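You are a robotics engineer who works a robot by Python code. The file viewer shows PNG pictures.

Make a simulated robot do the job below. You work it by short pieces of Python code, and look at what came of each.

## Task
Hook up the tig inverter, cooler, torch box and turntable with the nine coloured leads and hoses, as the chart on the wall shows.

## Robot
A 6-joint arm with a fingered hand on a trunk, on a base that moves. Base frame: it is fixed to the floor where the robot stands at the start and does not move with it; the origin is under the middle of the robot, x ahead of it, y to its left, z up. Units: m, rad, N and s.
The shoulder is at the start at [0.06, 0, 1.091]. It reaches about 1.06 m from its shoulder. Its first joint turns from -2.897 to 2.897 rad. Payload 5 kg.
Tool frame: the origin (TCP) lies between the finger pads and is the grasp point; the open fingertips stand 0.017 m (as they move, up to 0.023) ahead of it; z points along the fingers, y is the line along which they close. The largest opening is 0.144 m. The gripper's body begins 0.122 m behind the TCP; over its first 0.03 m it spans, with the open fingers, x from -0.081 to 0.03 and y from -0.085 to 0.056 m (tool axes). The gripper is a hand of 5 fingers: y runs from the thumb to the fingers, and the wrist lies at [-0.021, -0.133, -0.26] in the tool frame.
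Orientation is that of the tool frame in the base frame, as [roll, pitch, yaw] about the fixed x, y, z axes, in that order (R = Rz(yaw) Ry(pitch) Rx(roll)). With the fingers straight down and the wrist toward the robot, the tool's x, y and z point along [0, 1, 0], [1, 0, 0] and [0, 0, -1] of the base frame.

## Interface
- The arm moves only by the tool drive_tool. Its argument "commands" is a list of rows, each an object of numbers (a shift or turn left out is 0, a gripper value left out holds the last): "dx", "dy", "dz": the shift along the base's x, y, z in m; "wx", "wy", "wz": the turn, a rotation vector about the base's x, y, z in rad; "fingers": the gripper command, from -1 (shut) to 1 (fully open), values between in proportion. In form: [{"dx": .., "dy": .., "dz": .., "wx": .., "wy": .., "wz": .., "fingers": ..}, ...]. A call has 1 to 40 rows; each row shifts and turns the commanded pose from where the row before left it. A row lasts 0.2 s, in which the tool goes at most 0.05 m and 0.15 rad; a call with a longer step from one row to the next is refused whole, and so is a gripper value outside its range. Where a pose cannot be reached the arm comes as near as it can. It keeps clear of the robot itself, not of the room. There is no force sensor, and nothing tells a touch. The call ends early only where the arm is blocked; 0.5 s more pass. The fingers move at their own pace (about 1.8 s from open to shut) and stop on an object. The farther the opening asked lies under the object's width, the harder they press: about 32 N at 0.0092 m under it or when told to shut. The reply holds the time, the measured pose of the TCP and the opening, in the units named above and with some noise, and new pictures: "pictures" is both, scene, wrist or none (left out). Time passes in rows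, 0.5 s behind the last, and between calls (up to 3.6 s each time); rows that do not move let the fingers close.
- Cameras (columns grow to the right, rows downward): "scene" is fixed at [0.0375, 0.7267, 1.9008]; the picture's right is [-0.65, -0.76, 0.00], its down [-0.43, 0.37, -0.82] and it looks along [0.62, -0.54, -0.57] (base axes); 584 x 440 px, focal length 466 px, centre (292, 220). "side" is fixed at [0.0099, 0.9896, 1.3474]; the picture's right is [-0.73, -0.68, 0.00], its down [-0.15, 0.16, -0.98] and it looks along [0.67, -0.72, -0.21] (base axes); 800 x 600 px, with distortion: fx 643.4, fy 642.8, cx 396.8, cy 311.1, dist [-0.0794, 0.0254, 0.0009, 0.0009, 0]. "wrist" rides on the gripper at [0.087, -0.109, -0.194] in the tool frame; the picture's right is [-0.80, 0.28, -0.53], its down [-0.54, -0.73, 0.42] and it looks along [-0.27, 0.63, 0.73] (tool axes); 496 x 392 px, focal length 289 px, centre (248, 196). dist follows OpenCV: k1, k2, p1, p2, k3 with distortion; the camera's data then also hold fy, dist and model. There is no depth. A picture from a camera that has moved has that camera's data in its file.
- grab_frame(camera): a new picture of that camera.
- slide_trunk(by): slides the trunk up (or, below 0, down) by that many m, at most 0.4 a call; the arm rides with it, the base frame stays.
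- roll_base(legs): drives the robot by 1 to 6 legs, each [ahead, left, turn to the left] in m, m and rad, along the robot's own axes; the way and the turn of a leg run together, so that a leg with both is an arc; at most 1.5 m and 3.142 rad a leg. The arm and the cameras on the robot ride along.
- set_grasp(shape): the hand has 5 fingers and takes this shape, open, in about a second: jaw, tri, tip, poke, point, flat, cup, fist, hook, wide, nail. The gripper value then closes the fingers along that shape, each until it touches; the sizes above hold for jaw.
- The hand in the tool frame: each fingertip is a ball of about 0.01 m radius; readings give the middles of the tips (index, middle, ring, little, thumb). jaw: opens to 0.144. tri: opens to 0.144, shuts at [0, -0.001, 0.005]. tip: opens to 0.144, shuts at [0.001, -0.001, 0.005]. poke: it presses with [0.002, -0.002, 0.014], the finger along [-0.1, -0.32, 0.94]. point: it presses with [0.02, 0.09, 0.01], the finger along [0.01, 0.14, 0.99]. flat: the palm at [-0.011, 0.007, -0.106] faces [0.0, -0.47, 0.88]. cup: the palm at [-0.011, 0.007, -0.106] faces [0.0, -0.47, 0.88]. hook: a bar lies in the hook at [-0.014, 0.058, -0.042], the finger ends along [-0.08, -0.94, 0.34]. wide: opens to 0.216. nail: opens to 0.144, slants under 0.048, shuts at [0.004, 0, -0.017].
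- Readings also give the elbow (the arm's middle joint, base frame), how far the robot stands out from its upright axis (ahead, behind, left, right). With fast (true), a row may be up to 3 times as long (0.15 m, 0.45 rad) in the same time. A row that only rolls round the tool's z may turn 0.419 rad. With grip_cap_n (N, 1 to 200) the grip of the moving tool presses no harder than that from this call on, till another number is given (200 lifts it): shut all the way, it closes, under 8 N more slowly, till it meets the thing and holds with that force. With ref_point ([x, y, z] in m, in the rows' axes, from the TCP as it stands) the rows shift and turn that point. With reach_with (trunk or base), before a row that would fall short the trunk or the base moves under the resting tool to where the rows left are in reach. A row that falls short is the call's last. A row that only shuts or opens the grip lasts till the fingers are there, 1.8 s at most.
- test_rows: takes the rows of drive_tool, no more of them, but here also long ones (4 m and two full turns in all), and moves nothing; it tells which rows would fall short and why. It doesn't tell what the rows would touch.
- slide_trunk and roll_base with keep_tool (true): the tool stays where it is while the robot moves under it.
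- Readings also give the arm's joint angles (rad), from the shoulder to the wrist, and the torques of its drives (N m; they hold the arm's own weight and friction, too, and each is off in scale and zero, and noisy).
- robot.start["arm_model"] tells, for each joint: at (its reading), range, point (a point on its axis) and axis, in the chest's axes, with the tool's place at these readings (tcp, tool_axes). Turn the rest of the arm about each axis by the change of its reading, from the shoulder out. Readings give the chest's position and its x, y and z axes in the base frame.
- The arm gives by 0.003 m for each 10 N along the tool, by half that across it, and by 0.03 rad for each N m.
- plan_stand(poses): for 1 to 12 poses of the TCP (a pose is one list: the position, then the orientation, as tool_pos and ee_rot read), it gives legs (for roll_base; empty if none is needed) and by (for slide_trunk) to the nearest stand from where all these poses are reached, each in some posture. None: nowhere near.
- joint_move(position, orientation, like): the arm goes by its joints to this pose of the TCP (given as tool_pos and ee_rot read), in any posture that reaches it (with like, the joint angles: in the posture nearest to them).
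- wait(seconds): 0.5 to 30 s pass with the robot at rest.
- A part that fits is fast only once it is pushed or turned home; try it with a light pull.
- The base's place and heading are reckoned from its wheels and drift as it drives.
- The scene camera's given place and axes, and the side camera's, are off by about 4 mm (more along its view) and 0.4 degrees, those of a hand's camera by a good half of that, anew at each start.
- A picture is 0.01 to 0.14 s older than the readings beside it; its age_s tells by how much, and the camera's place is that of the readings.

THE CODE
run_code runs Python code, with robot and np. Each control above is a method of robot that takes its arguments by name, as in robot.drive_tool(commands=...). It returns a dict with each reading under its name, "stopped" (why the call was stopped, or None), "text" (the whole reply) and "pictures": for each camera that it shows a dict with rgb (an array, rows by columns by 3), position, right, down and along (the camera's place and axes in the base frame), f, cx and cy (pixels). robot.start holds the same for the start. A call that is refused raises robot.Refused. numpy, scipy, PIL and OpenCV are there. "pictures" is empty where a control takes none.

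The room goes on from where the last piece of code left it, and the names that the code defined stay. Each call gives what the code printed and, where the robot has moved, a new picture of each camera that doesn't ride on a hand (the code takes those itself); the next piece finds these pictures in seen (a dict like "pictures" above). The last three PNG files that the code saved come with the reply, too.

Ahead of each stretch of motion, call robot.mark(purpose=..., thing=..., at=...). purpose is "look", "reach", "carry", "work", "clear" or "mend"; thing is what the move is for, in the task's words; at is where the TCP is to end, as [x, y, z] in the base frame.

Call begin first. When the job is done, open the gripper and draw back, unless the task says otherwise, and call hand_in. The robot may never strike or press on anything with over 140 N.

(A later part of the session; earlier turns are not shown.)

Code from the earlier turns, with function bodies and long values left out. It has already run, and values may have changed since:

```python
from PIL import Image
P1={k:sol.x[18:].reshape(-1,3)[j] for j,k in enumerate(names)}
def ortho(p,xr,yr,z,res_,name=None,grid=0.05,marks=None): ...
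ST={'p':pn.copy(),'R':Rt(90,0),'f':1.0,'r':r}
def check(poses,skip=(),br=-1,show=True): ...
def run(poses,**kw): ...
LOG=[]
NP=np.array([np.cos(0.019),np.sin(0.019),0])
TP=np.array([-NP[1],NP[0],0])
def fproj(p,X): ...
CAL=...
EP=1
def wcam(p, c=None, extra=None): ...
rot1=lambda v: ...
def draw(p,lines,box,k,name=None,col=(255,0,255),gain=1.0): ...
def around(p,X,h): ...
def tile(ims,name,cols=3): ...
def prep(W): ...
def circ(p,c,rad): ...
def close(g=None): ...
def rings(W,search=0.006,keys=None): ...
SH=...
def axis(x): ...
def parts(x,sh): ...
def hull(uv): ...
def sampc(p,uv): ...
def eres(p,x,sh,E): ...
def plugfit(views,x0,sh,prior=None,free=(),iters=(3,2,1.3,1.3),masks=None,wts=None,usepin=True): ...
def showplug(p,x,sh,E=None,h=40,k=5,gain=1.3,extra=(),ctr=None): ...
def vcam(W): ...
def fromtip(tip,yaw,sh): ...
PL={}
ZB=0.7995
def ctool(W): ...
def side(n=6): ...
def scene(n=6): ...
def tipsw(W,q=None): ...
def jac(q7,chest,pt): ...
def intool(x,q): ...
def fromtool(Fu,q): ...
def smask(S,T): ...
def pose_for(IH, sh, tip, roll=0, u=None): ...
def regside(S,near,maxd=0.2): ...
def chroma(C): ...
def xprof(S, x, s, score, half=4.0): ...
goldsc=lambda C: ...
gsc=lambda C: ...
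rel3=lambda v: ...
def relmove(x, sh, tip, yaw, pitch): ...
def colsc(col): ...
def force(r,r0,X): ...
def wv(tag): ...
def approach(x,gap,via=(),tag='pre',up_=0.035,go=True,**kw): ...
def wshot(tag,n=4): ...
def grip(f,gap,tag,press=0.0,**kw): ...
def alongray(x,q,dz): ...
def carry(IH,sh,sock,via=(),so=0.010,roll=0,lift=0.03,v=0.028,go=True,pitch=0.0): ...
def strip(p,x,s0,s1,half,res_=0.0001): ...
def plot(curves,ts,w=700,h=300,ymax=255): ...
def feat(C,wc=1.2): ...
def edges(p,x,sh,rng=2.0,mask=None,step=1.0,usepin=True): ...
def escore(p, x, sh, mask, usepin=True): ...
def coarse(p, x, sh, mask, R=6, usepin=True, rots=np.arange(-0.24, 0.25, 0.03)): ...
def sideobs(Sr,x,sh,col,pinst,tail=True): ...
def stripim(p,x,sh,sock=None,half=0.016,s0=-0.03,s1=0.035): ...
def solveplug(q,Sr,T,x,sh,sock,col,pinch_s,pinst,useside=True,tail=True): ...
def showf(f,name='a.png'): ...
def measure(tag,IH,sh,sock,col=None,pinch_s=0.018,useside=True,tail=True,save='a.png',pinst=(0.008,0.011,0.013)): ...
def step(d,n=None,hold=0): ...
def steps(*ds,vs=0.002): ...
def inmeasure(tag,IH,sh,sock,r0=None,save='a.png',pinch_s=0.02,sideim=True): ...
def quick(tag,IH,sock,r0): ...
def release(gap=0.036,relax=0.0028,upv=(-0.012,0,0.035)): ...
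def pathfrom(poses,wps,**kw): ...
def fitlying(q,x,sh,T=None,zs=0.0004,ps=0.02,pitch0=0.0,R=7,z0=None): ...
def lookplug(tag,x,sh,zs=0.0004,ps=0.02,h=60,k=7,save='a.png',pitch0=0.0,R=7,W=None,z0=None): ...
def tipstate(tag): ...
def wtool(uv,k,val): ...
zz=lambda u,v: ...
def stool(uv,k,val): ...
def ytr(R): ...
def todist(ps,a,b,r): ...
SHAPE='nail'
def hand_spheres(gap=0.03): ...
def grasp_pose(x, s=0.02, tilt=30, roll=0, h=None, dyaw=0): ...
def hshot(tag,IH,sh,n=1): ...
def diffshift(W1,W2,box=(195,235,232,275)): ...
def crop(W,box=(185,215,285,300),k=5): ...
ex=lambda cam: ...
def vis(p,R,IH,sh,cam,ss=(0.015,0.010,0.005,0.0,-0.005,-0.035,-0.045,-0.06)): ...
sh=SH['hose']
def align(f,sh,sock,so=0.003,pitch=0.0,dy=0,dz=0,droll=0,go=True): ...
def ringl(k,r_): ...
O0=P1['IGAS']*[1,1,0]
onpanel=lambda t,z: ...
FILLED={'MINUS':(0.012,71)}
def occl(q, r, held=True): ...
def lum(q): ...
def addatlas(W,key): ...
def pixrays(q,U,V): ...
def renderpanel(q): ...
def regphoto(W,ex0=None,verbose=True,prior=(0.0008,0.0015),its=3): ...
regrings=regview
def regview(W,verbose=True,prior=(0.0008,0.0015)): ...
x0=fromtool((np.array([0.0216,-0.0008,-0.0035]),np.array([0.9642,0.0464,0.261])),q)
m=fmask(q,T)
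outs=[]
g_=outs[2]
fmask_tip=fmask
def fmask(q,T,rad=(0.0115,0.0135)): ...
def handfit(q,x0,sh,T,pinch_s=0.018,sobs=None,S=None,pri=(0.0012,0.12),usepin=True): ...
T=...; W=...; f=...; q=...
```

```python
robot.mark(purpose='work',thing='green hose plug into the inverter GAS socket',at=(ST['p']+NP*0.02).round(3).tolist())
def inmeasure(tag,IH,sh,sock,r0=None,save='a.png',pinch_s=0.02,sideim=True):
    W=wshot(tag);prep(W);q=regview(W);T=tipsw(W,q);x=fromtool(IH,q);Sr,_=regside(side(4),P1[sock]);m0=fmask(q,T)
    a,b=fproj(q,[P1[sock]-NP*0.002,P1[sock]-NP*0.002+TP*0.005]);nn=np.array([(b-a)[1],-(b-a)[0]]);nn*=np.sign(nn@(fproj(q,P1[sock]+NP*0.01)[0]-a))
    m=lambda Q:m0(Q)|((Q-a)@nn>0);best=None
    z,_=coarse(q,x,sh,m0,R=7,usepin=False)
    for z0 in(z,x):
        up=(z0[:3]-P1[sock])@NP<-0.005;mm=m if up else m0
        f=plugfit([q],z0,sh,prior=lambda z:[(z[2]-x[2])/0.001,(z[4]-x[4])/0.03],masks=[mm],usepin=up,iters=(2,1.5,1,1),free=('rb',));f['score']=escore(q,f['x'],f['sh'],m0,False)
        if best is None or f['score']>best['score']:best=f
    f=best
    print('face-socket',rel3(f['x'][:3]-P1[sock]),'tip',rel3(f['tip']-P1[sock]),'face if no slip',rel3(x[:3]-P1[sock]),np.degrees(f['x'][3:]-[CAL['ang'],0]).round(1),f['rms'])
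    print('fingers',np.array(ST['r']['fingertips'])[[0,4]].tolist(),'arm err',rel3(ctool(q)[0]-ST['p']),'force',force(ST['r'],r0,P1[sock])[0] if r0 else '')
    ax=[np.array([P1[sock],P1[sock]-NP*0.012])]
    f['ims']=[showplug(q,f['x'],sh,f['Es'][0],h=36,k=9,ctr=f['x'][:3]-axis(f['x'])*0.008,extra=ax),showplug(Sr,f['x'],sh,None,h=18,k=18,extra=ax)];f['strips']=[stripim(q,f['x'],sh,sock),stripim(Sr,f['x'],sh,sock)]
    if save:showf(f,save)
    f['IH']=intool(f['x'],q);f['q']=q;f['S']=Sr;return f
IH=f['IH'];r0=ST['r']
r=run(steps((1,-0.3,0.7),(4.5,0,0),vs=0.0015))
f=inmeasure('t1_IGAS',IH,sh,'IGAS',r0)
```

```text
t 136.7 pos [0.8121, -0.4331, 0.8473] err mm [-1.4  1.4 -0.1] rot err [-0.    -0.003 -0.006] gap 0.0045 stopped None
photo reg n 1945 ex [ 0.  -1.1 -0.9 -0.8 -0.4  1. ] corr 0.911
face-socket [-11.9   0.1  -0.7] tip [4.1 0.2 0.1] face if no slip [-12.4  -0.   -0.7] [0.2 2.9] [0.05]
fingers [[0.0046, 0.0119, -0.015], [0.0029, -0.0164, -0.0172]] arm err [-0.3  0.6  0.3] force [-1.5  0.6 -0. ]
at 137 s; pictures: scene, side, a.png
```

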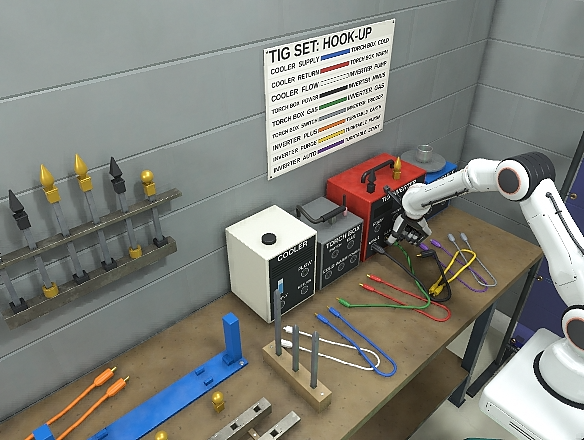

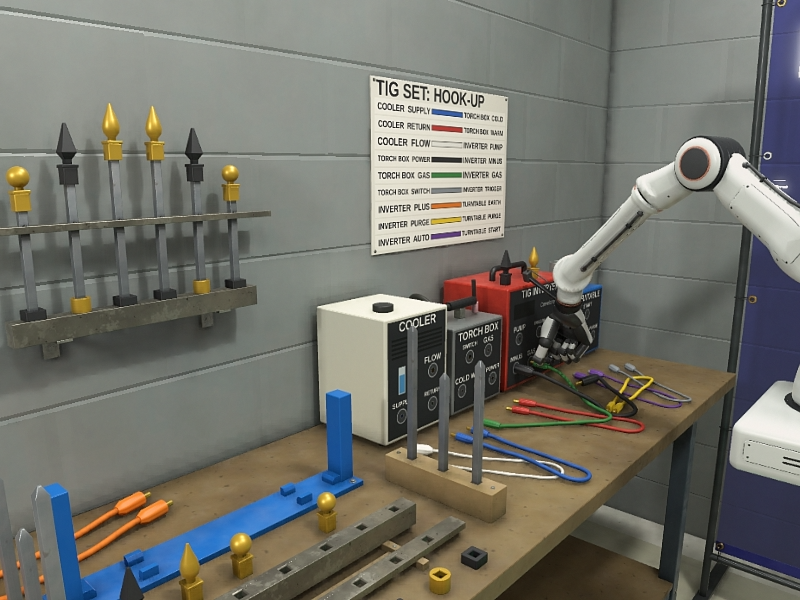

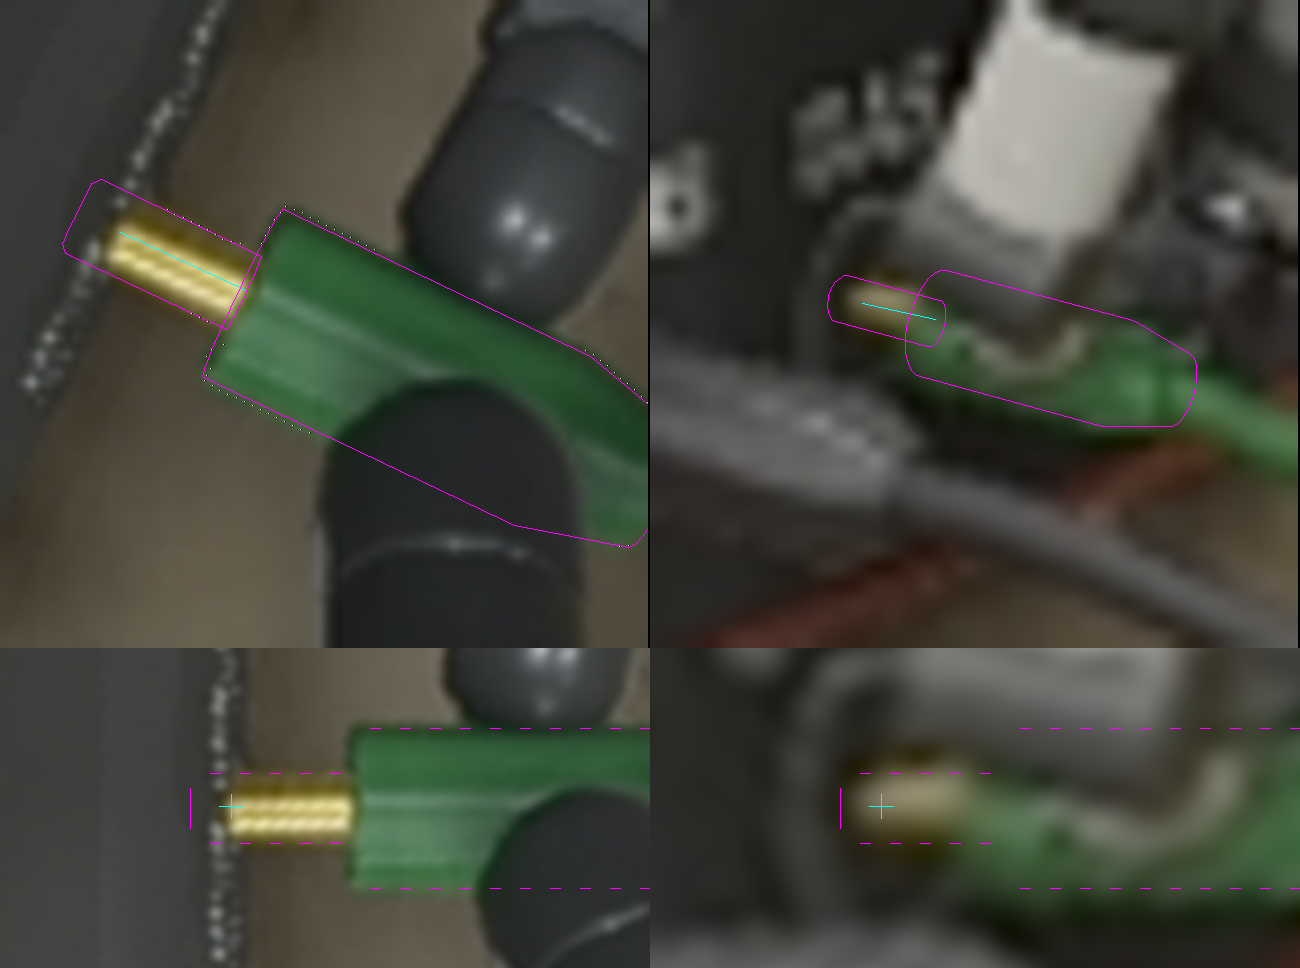

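```python
def pushrows(f,d,dtilt=0,s=0.021,first=6,vs=0.002,center=True,sock=None):
    # push d mm along the socket's axis; over the first mm the pinch comes onto the axis and the hand tips back by dtilt
    c=f['x'][:3]-axis(f['x'])*s;e=c-P1[sock];e=e-NP*(e@NP);e=-e*(0.8 if center else 0);p0,R0=ST['p'].copy(),ST['R'].copy();out=[]
    n=int(np.ceil(d*1e-3/vs))
    for i in range(1,n+1):
        a=d*i/n;t=min(1,a/first);dR=rot1(R0[:,1]*np.radians(dtilt)*t);out.append((c+dR@(p0-c)+NP*a*1e-3+e*t,dR@R0,ST['f']))
    return out
ps=pushrows(f,18,5,sock='IGAS');print(ytr(ST['R']),ytr(ps[-1][1]),rel3(ps[-1][0]-ST['p']));check(ps)
r=run(ps)
f=inmeasure('t2_IGAS',f['IH'],sh,'IGAS',r0)
```

```text
[ 3.9 17.8 15.9] [ 3.9 22.8 15.9] [18.8 -0.   1.5]
rows 9 clear (0.0031, 'inv', 0, 8) J4 2.59..2.68 J5 -0.56..-0.48 J6 -1.12..-1.04 elbow>=1.52 maxstep 0.05
t 138.8 pos [0.8244, -0.4342, 0.8494] err mm [-7.9  0.   0.5] rot err [-0.004  0.005 -0.002] gap 0.0052 stopped None
photo reg n 3359 ex [-1.4  0.2 -0.4 -0.   1.3 -0.3] corr 0.954
face-socket [-5.5  0.4  1.9] tip [10.3  1.2  3.8] face if no slip [-1.7 -0.9  1.8] [3.  6.9] [0.11]
fingers [[0.0046, 0.0119, -0.015], [-0.0007, -0.0158, -0.0183]] arm err [-8.   0.  -0.3] force [-19.8   2.1   0.5]
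at 139 s; pictures: scene, side, a.png
```

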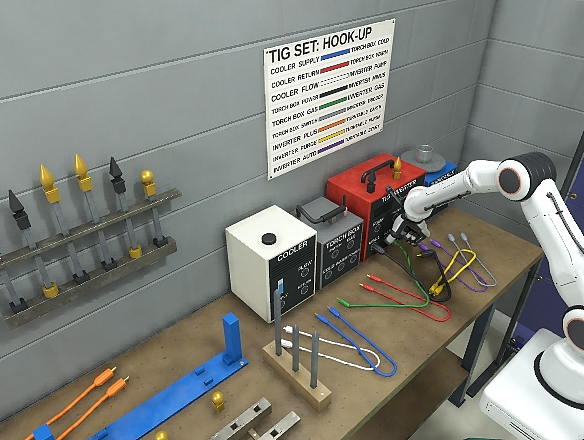

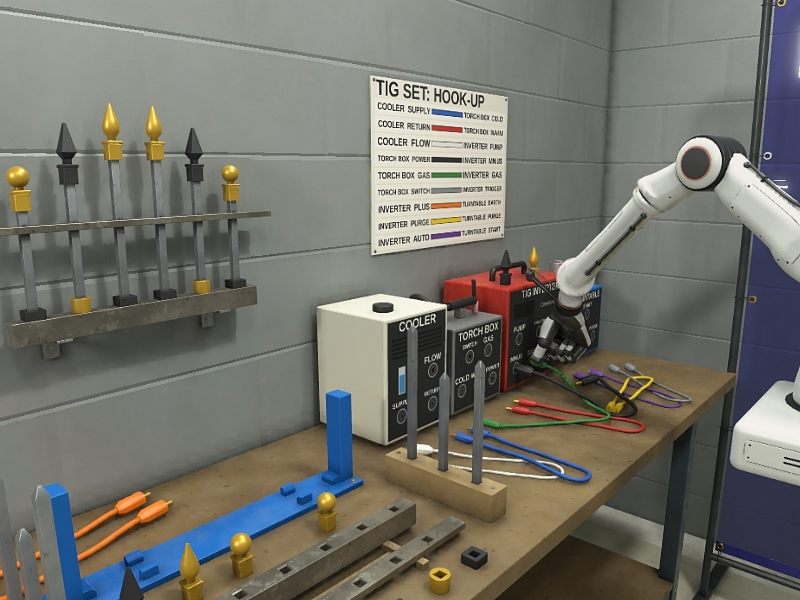

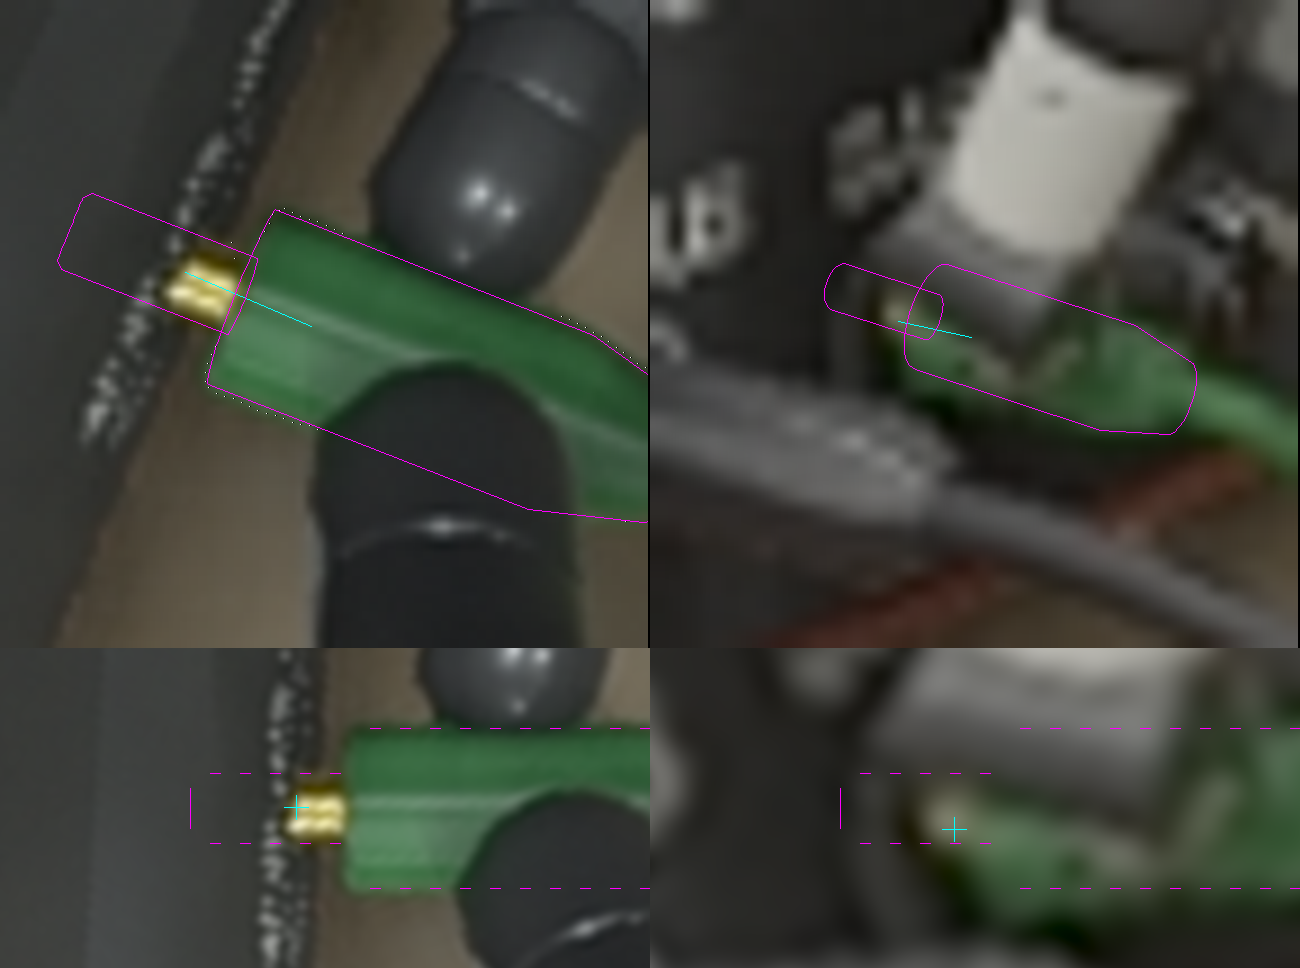

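```python
r=run(steps((0.5,1.3,-0.3),(3,0,0),vs=0.0015))
x=f['x'].copy();x[2]=P1['IGAS'][2];x[4]=0;x=alongray(f['x'],f['q'],P1['IGAS'][2]-f['x'][2]);x[4]=0.0;IH=intool(x,f['q'])
f=inmeasure('t3_IGAS',IH,sh,'IGAS',r0)
```

```text
t 139.8 pos [0.8265, -0.4348, 0.8481] err mm [-9.3 -1.9 -0.5] rot err [-0.005  0.004 -0.006] gap 0.0067 stopped None
photo reg n 2600 ex [-0.6 -0.6 -0.3  1.4  0.7  0.2] corr 0.942
face-socket [-4.2  0.1 -0.8] tip [11.8  0.3 -1.1] face if no slip [-2.9  0.1 -0.9] [ 1.  -0.8] [0.11]
fingers [[0.0053, 0.0122, -0.0162], [-0.001, -0.017, -0.0185]] arm err [-8.9 -1.1 -0.9] force [-23.5   1.3   4.5]
at 140 s; pictures: scene, side, a.png
```

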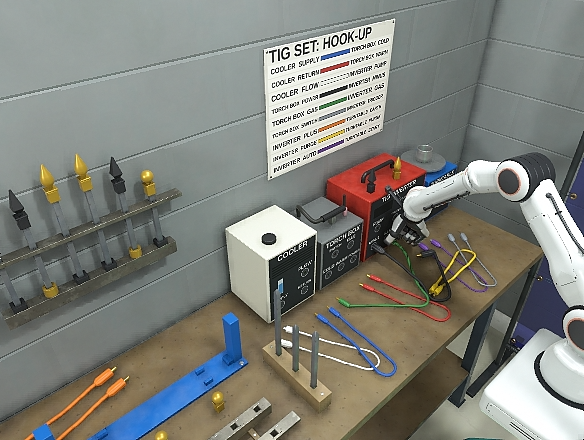

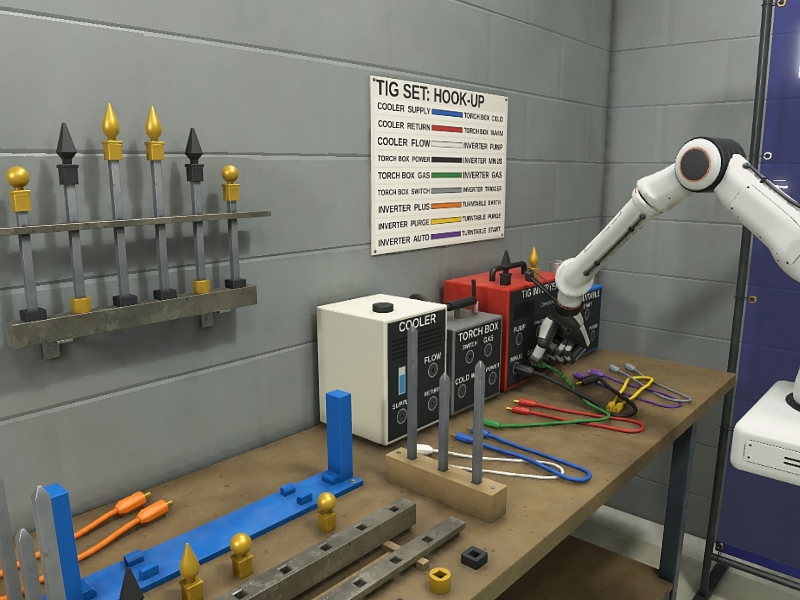

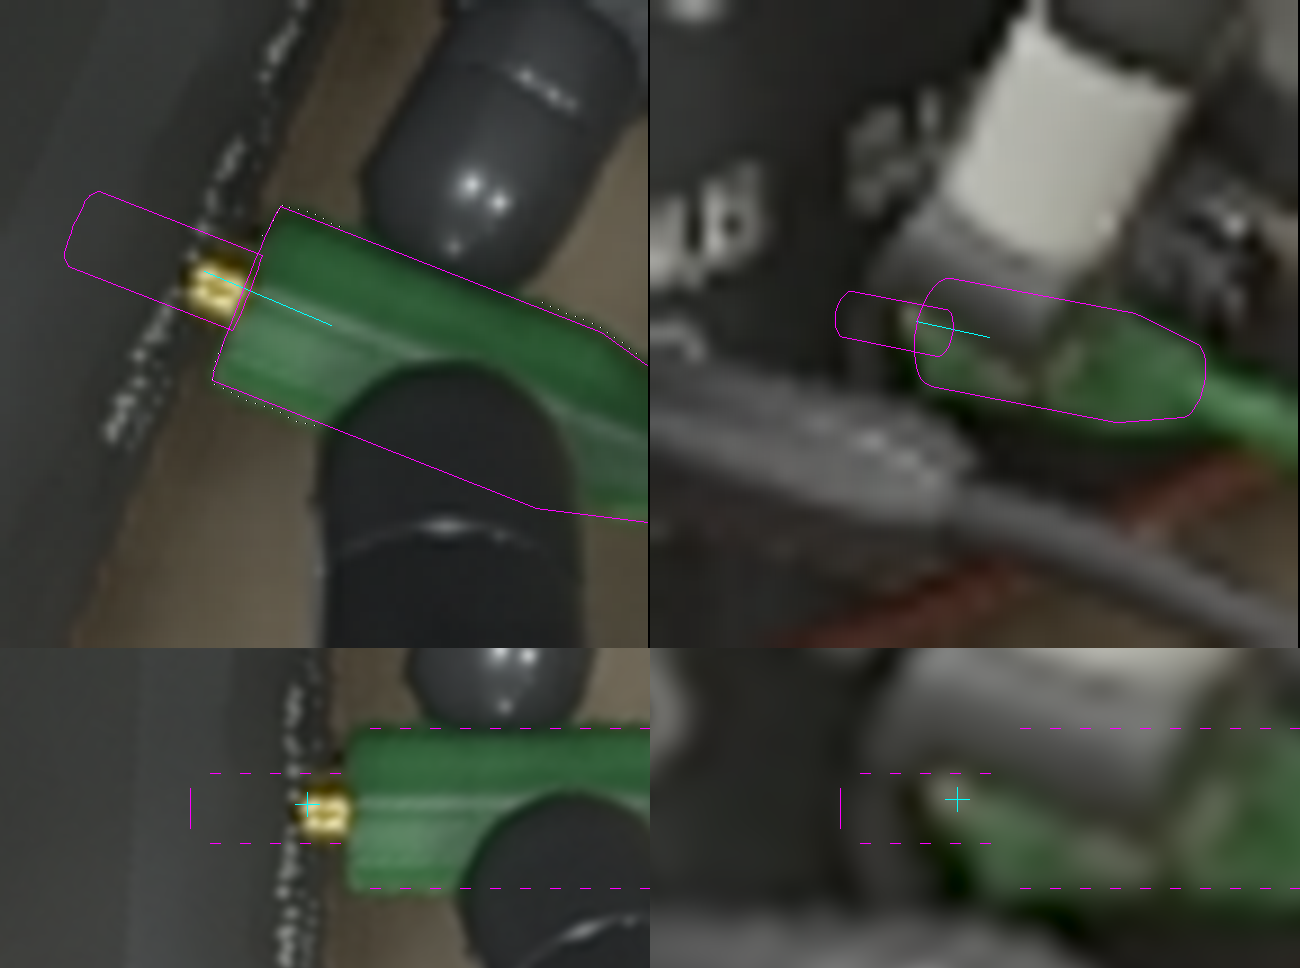

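```python
r=run(steps((0.3,0.2,2.0),(1.2,0,0),vs=0.0012))
f=inmeasure('t4_IGAS',f['IH'],sh,'IGAS',r0)
Image.fromarray(LOG[-1]['rgb']).resize((992,784),Image.BICUBIC).save('b.png')
```

```text
t 140.6 pos [0.8298, -0.4341, 0.8503] err mm [-7.5 -1.4 -0.3] rot err [-0.001  0.005 -0.005] gap 0.0063 stopped None
photo reg n 1249 ex [0.4 0.1 0.5 1.2 0.2 0. ] corr 0.903
face-socket [-0.7  0.3  0.5] tip [15.3  0.5  0. ] face if no slip [-0.7  0.3  0.5] [ 0.7 -1.8] [0.09]
fingers [[0.0053, 0.0122, -0.0162], [-0.001, -0.017, -0.0185]] arm err [-7.  -1.  -1.5] force [-18.8  -0.5   0.4]
at 141 s; pictures: scene, side, a.png, b.png
```

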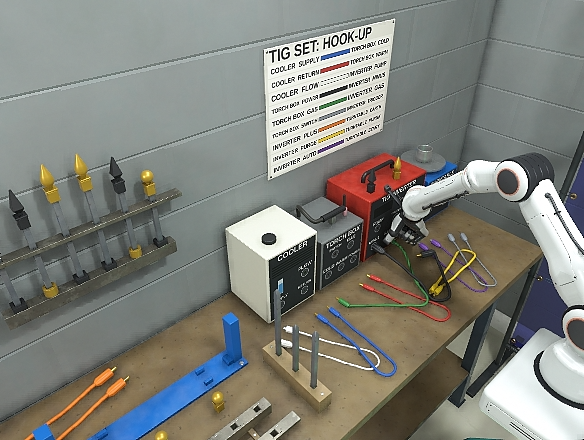

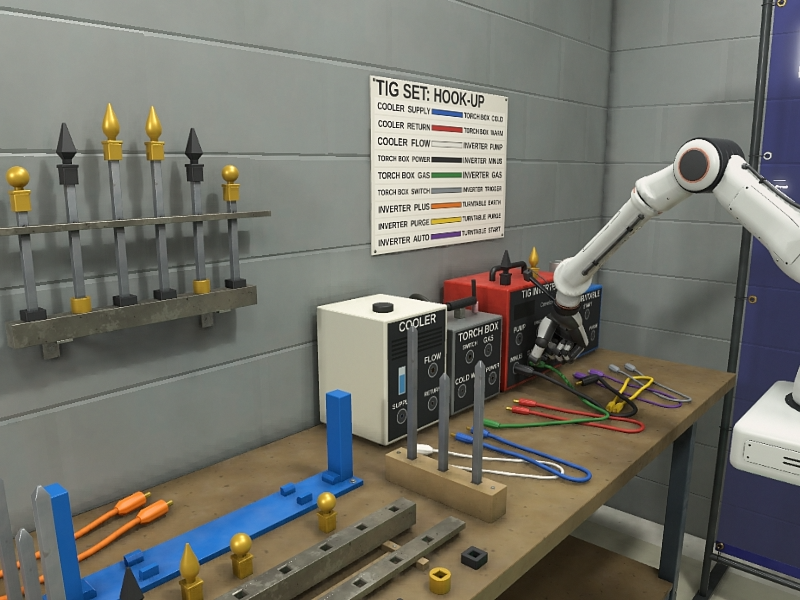

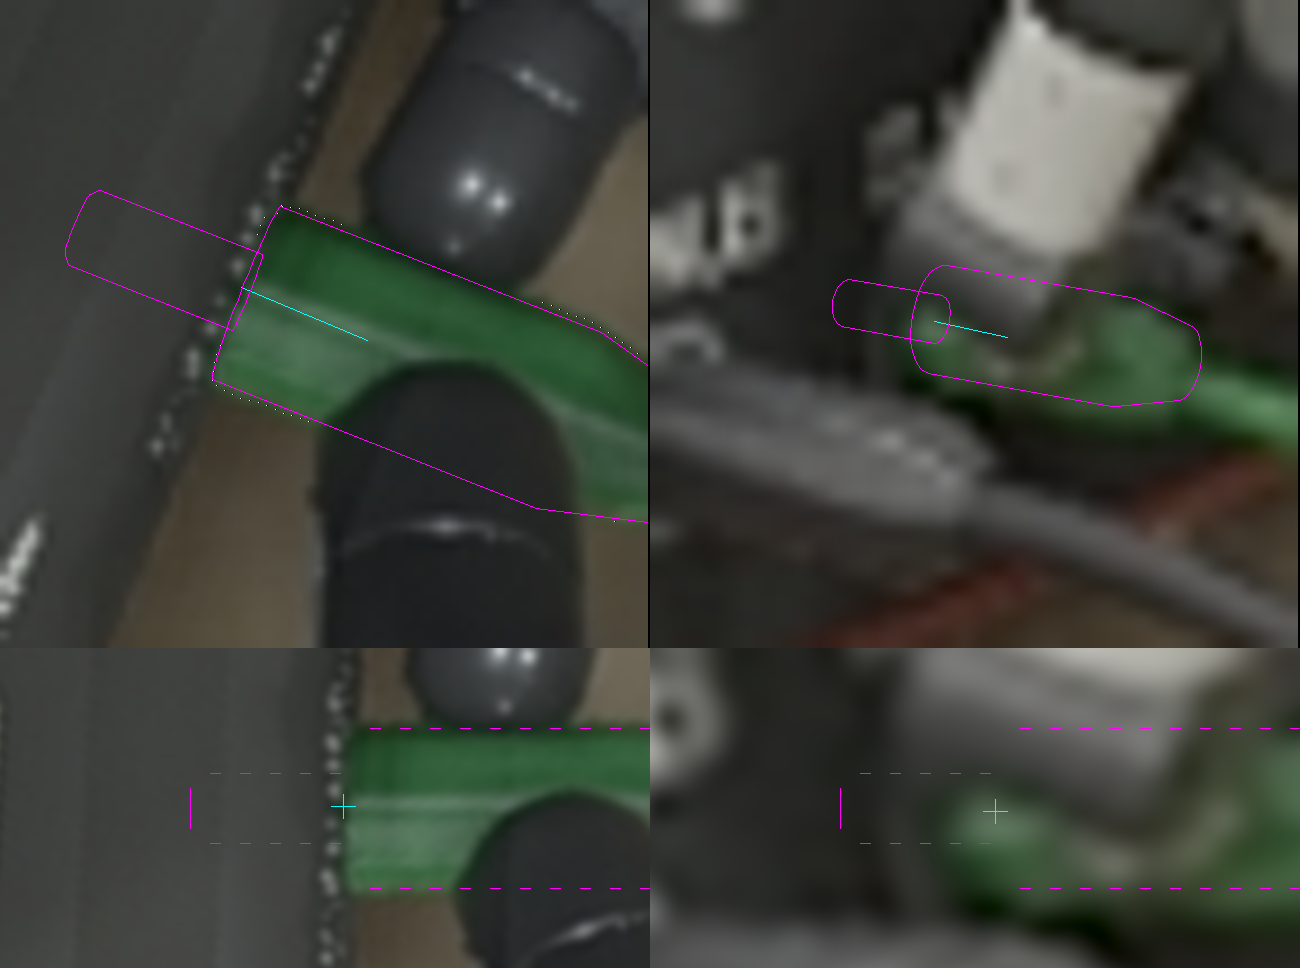

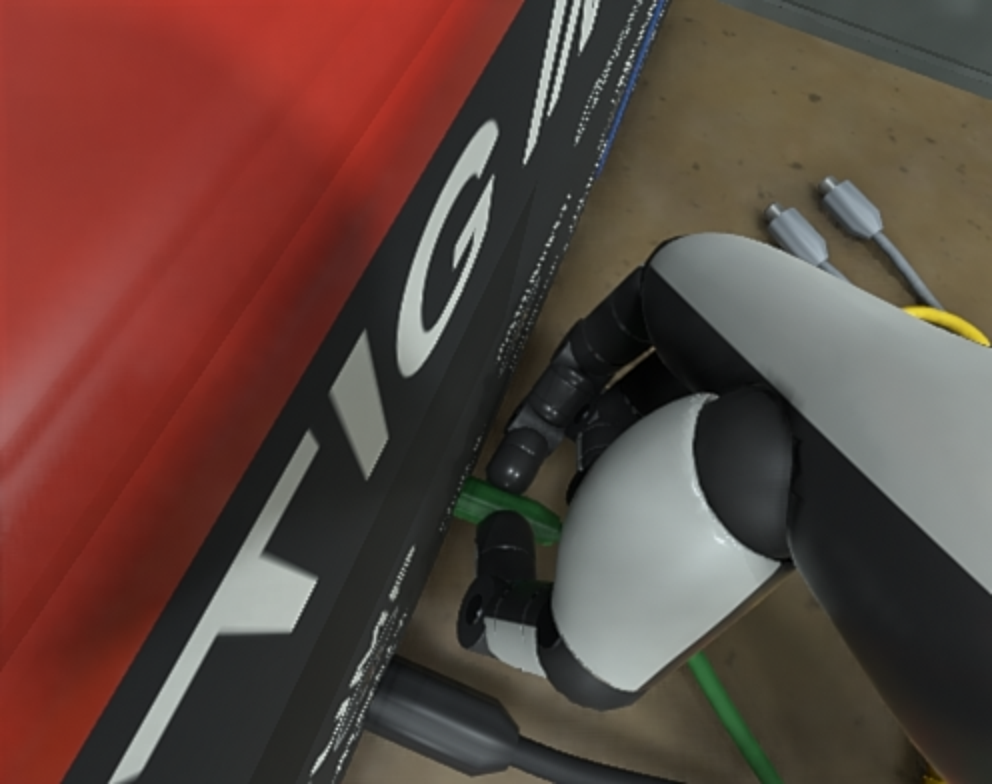

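```python
IH=f['IH']
r=run(steps((1.5,0,0.3),vs=0.0015))
f=inmeasure('t5_IGAS',IH,sh,'IGAS',r0,save='b.png')
r=run(steps((-15,0,-0.8),vs=0.004))
f=inmeasure('pull_IGAS',f['IH'],sh,'IGAS',r0)
```

```text
t 141.1 pos [0.8298, -0.4341, 0.8503] err mm [-9.  -1.5 -0.6] rot err [-0.001  0.007 -0.007] gap 0.0063 stopped None
photo reg n 1206 ex [ 0.2  0.1  0.6  0.7 -0.  -0. ] corr 0.921
face-socket [-0.3  0.4  0.5] tip [15.7  1.2  0.1] face if no slip [-0.7  0.1  0.8] [ 2.5 -1.3] [0.18]
fingers [[0.0053, 0.0122, -0.0162], [-0.001, -0.017, -0.0185]] arm err [-8.5 -1.2 -1.5] force [-20.2   0.2  -1.4]
t 142.3 pos [0.828, -0.4338, 0.85] err mm [ 4.2 -0.9 -0.1] rot err [-0.     0.003 -0.003] gap 0.0049 stopped None
photo reg n 2310 ex [ 1.4 -0.2  0.4 -0.4  0.8  0.4] corr 0.940
face-socket [-0.5  0.6  1.3] tip [15.5  0.8  1.2] face if no slip [-2.3  1.2  1.4] [ 0.7 -0.6] [0.06]
fingers [[0.0034, 0.012, -0.015], [0.0013, -0.016, -0.0181]] arm err [ 4.5 -0.4  0. ] force [ 9.5 -4.  -6. ]
at 142 s; pictures: scene, side, b.png, a.png
```

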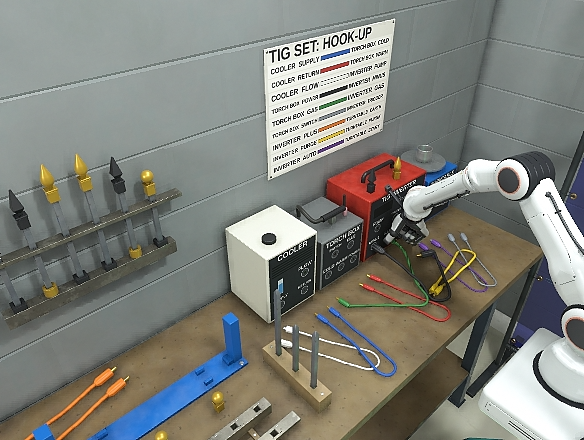

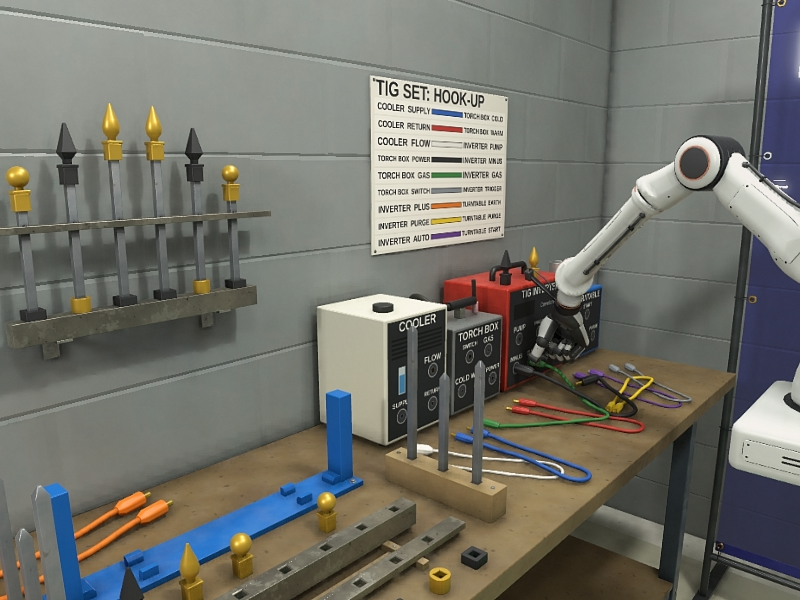

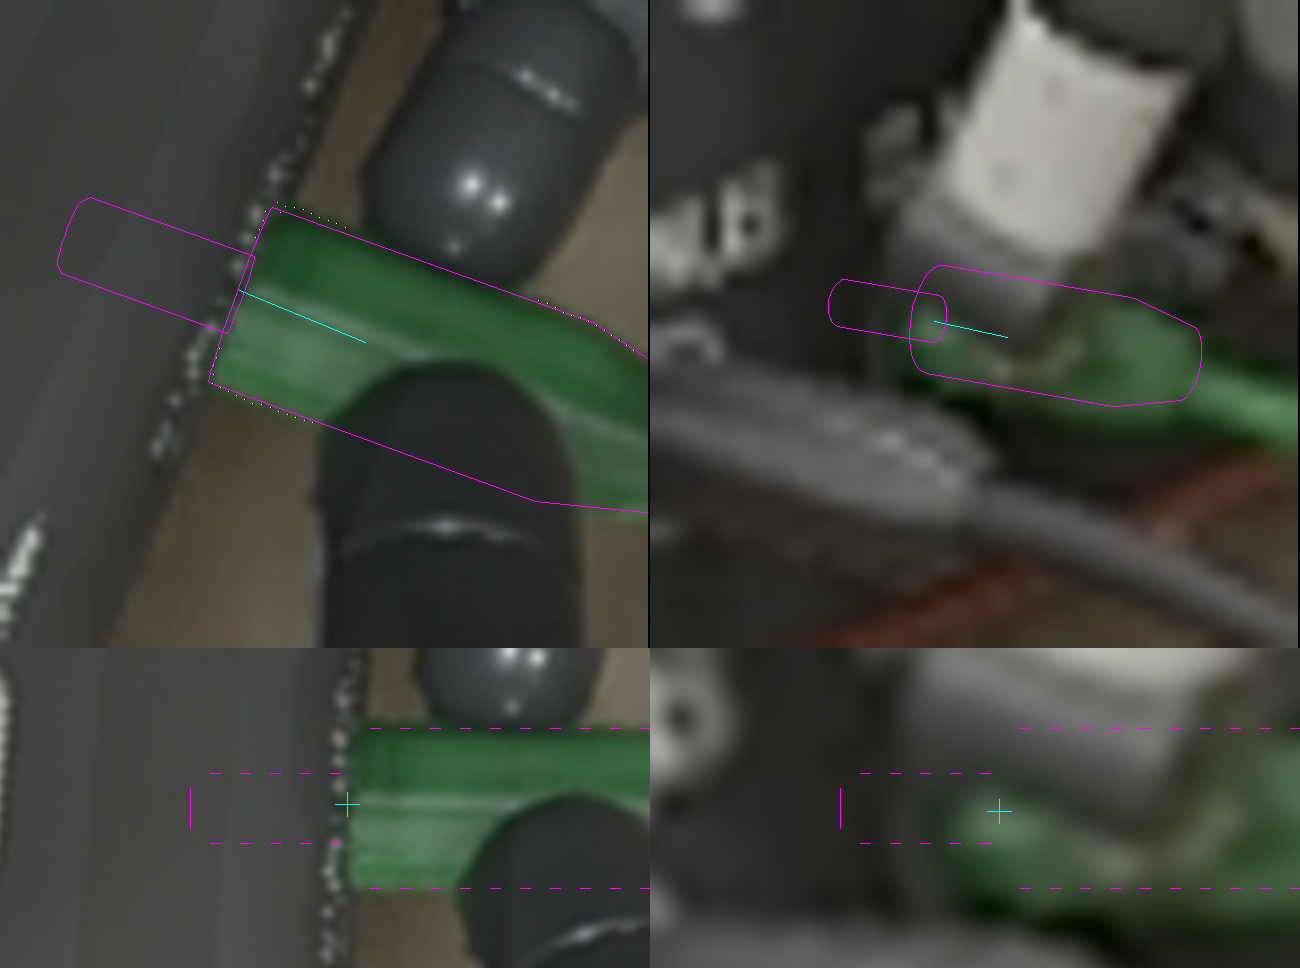

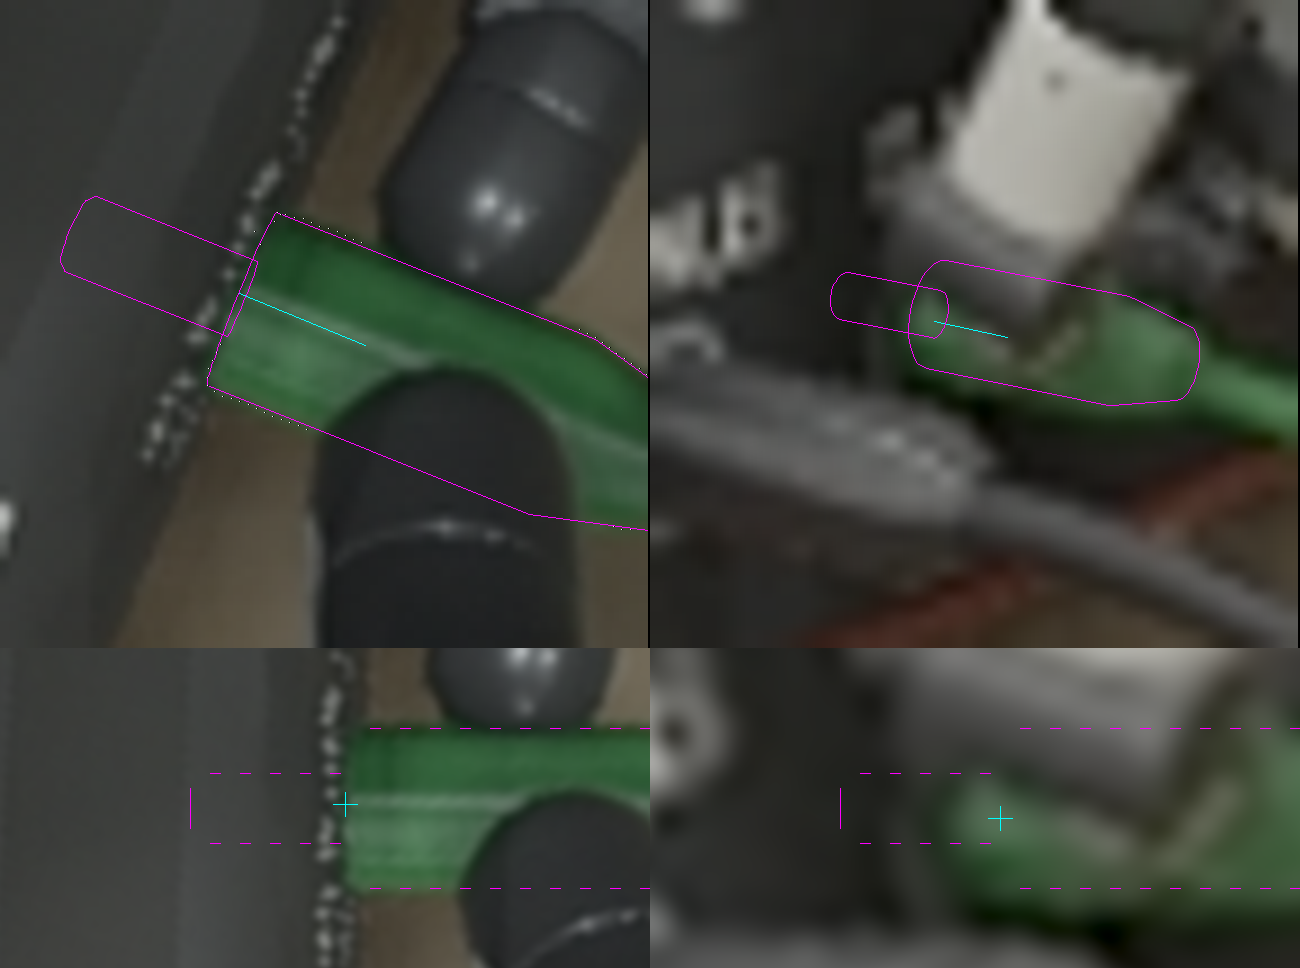

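```python
FILLED['IGAS']=(0.008,136)
S=side(12);C=scene(12)
def farfit(F,yaw,sh,views=None,usepin=True):
    x=np.r_[F,ZB+sh['rb'],np.radians(yaw),0];views=views or [S,C]
    f=plugfit(views,x,sh,prior=lambda z:[(z[2]-x[2])/0.0003,z[4]/0.005],iters=(2.5,2,1.3,1),usepin=usepin)
    f['ims']=[showplug(v,f['x'],sh,None,h=16,k=9) for v in views];print(f['x'].round(4),'yaw %.1f'%np.degrees(f['x'][3]),f['rms']);return f
ims=[]
for k,F,yaw,s_ in[('g1',(0.768,-0.116),3,'hose'),('b1',(0.764,-0.011),0,'hose'),('b2',(0.760,-0.062),0,'hose'),('w2',(0.785,0.097),25,'sig'),('w1',(0.758,0.143),25,'sig')]:
    g_=farfit(F,yaw,SH[s_]);PL[k]=g_['x'];ims+=g_['ims']
tile(ims,'a.png',4)
ortho(C,(0.42,0.9),(-0.5,0.3),ZB+0.005,0.0007,'b.png')
```

```text
[ 0.7666 -0.1115  0.8075  0.1231  0.0012] yaw 7.1 [0.1, 0.15]
[ 0.7619 -0.0111  0.8075  0.0543 -0.0026] yaw 3.1 [0.09, 0.12]
[ 0.7584 -0.0601  0.8076  0.0149 -0.0012] yaw 0.9 [0.3, 0.07]
[ 0.7897  0.1002  0.8097  0.4374 -0.0015] yaw 25.1 [0.19, 0.21]
[ 0.7508  0.1446  0.8096  0.6252 -0.0012] yaw 35.8 [0.46, 0.24]
at 142 s; pictures: a.png, b.png
```

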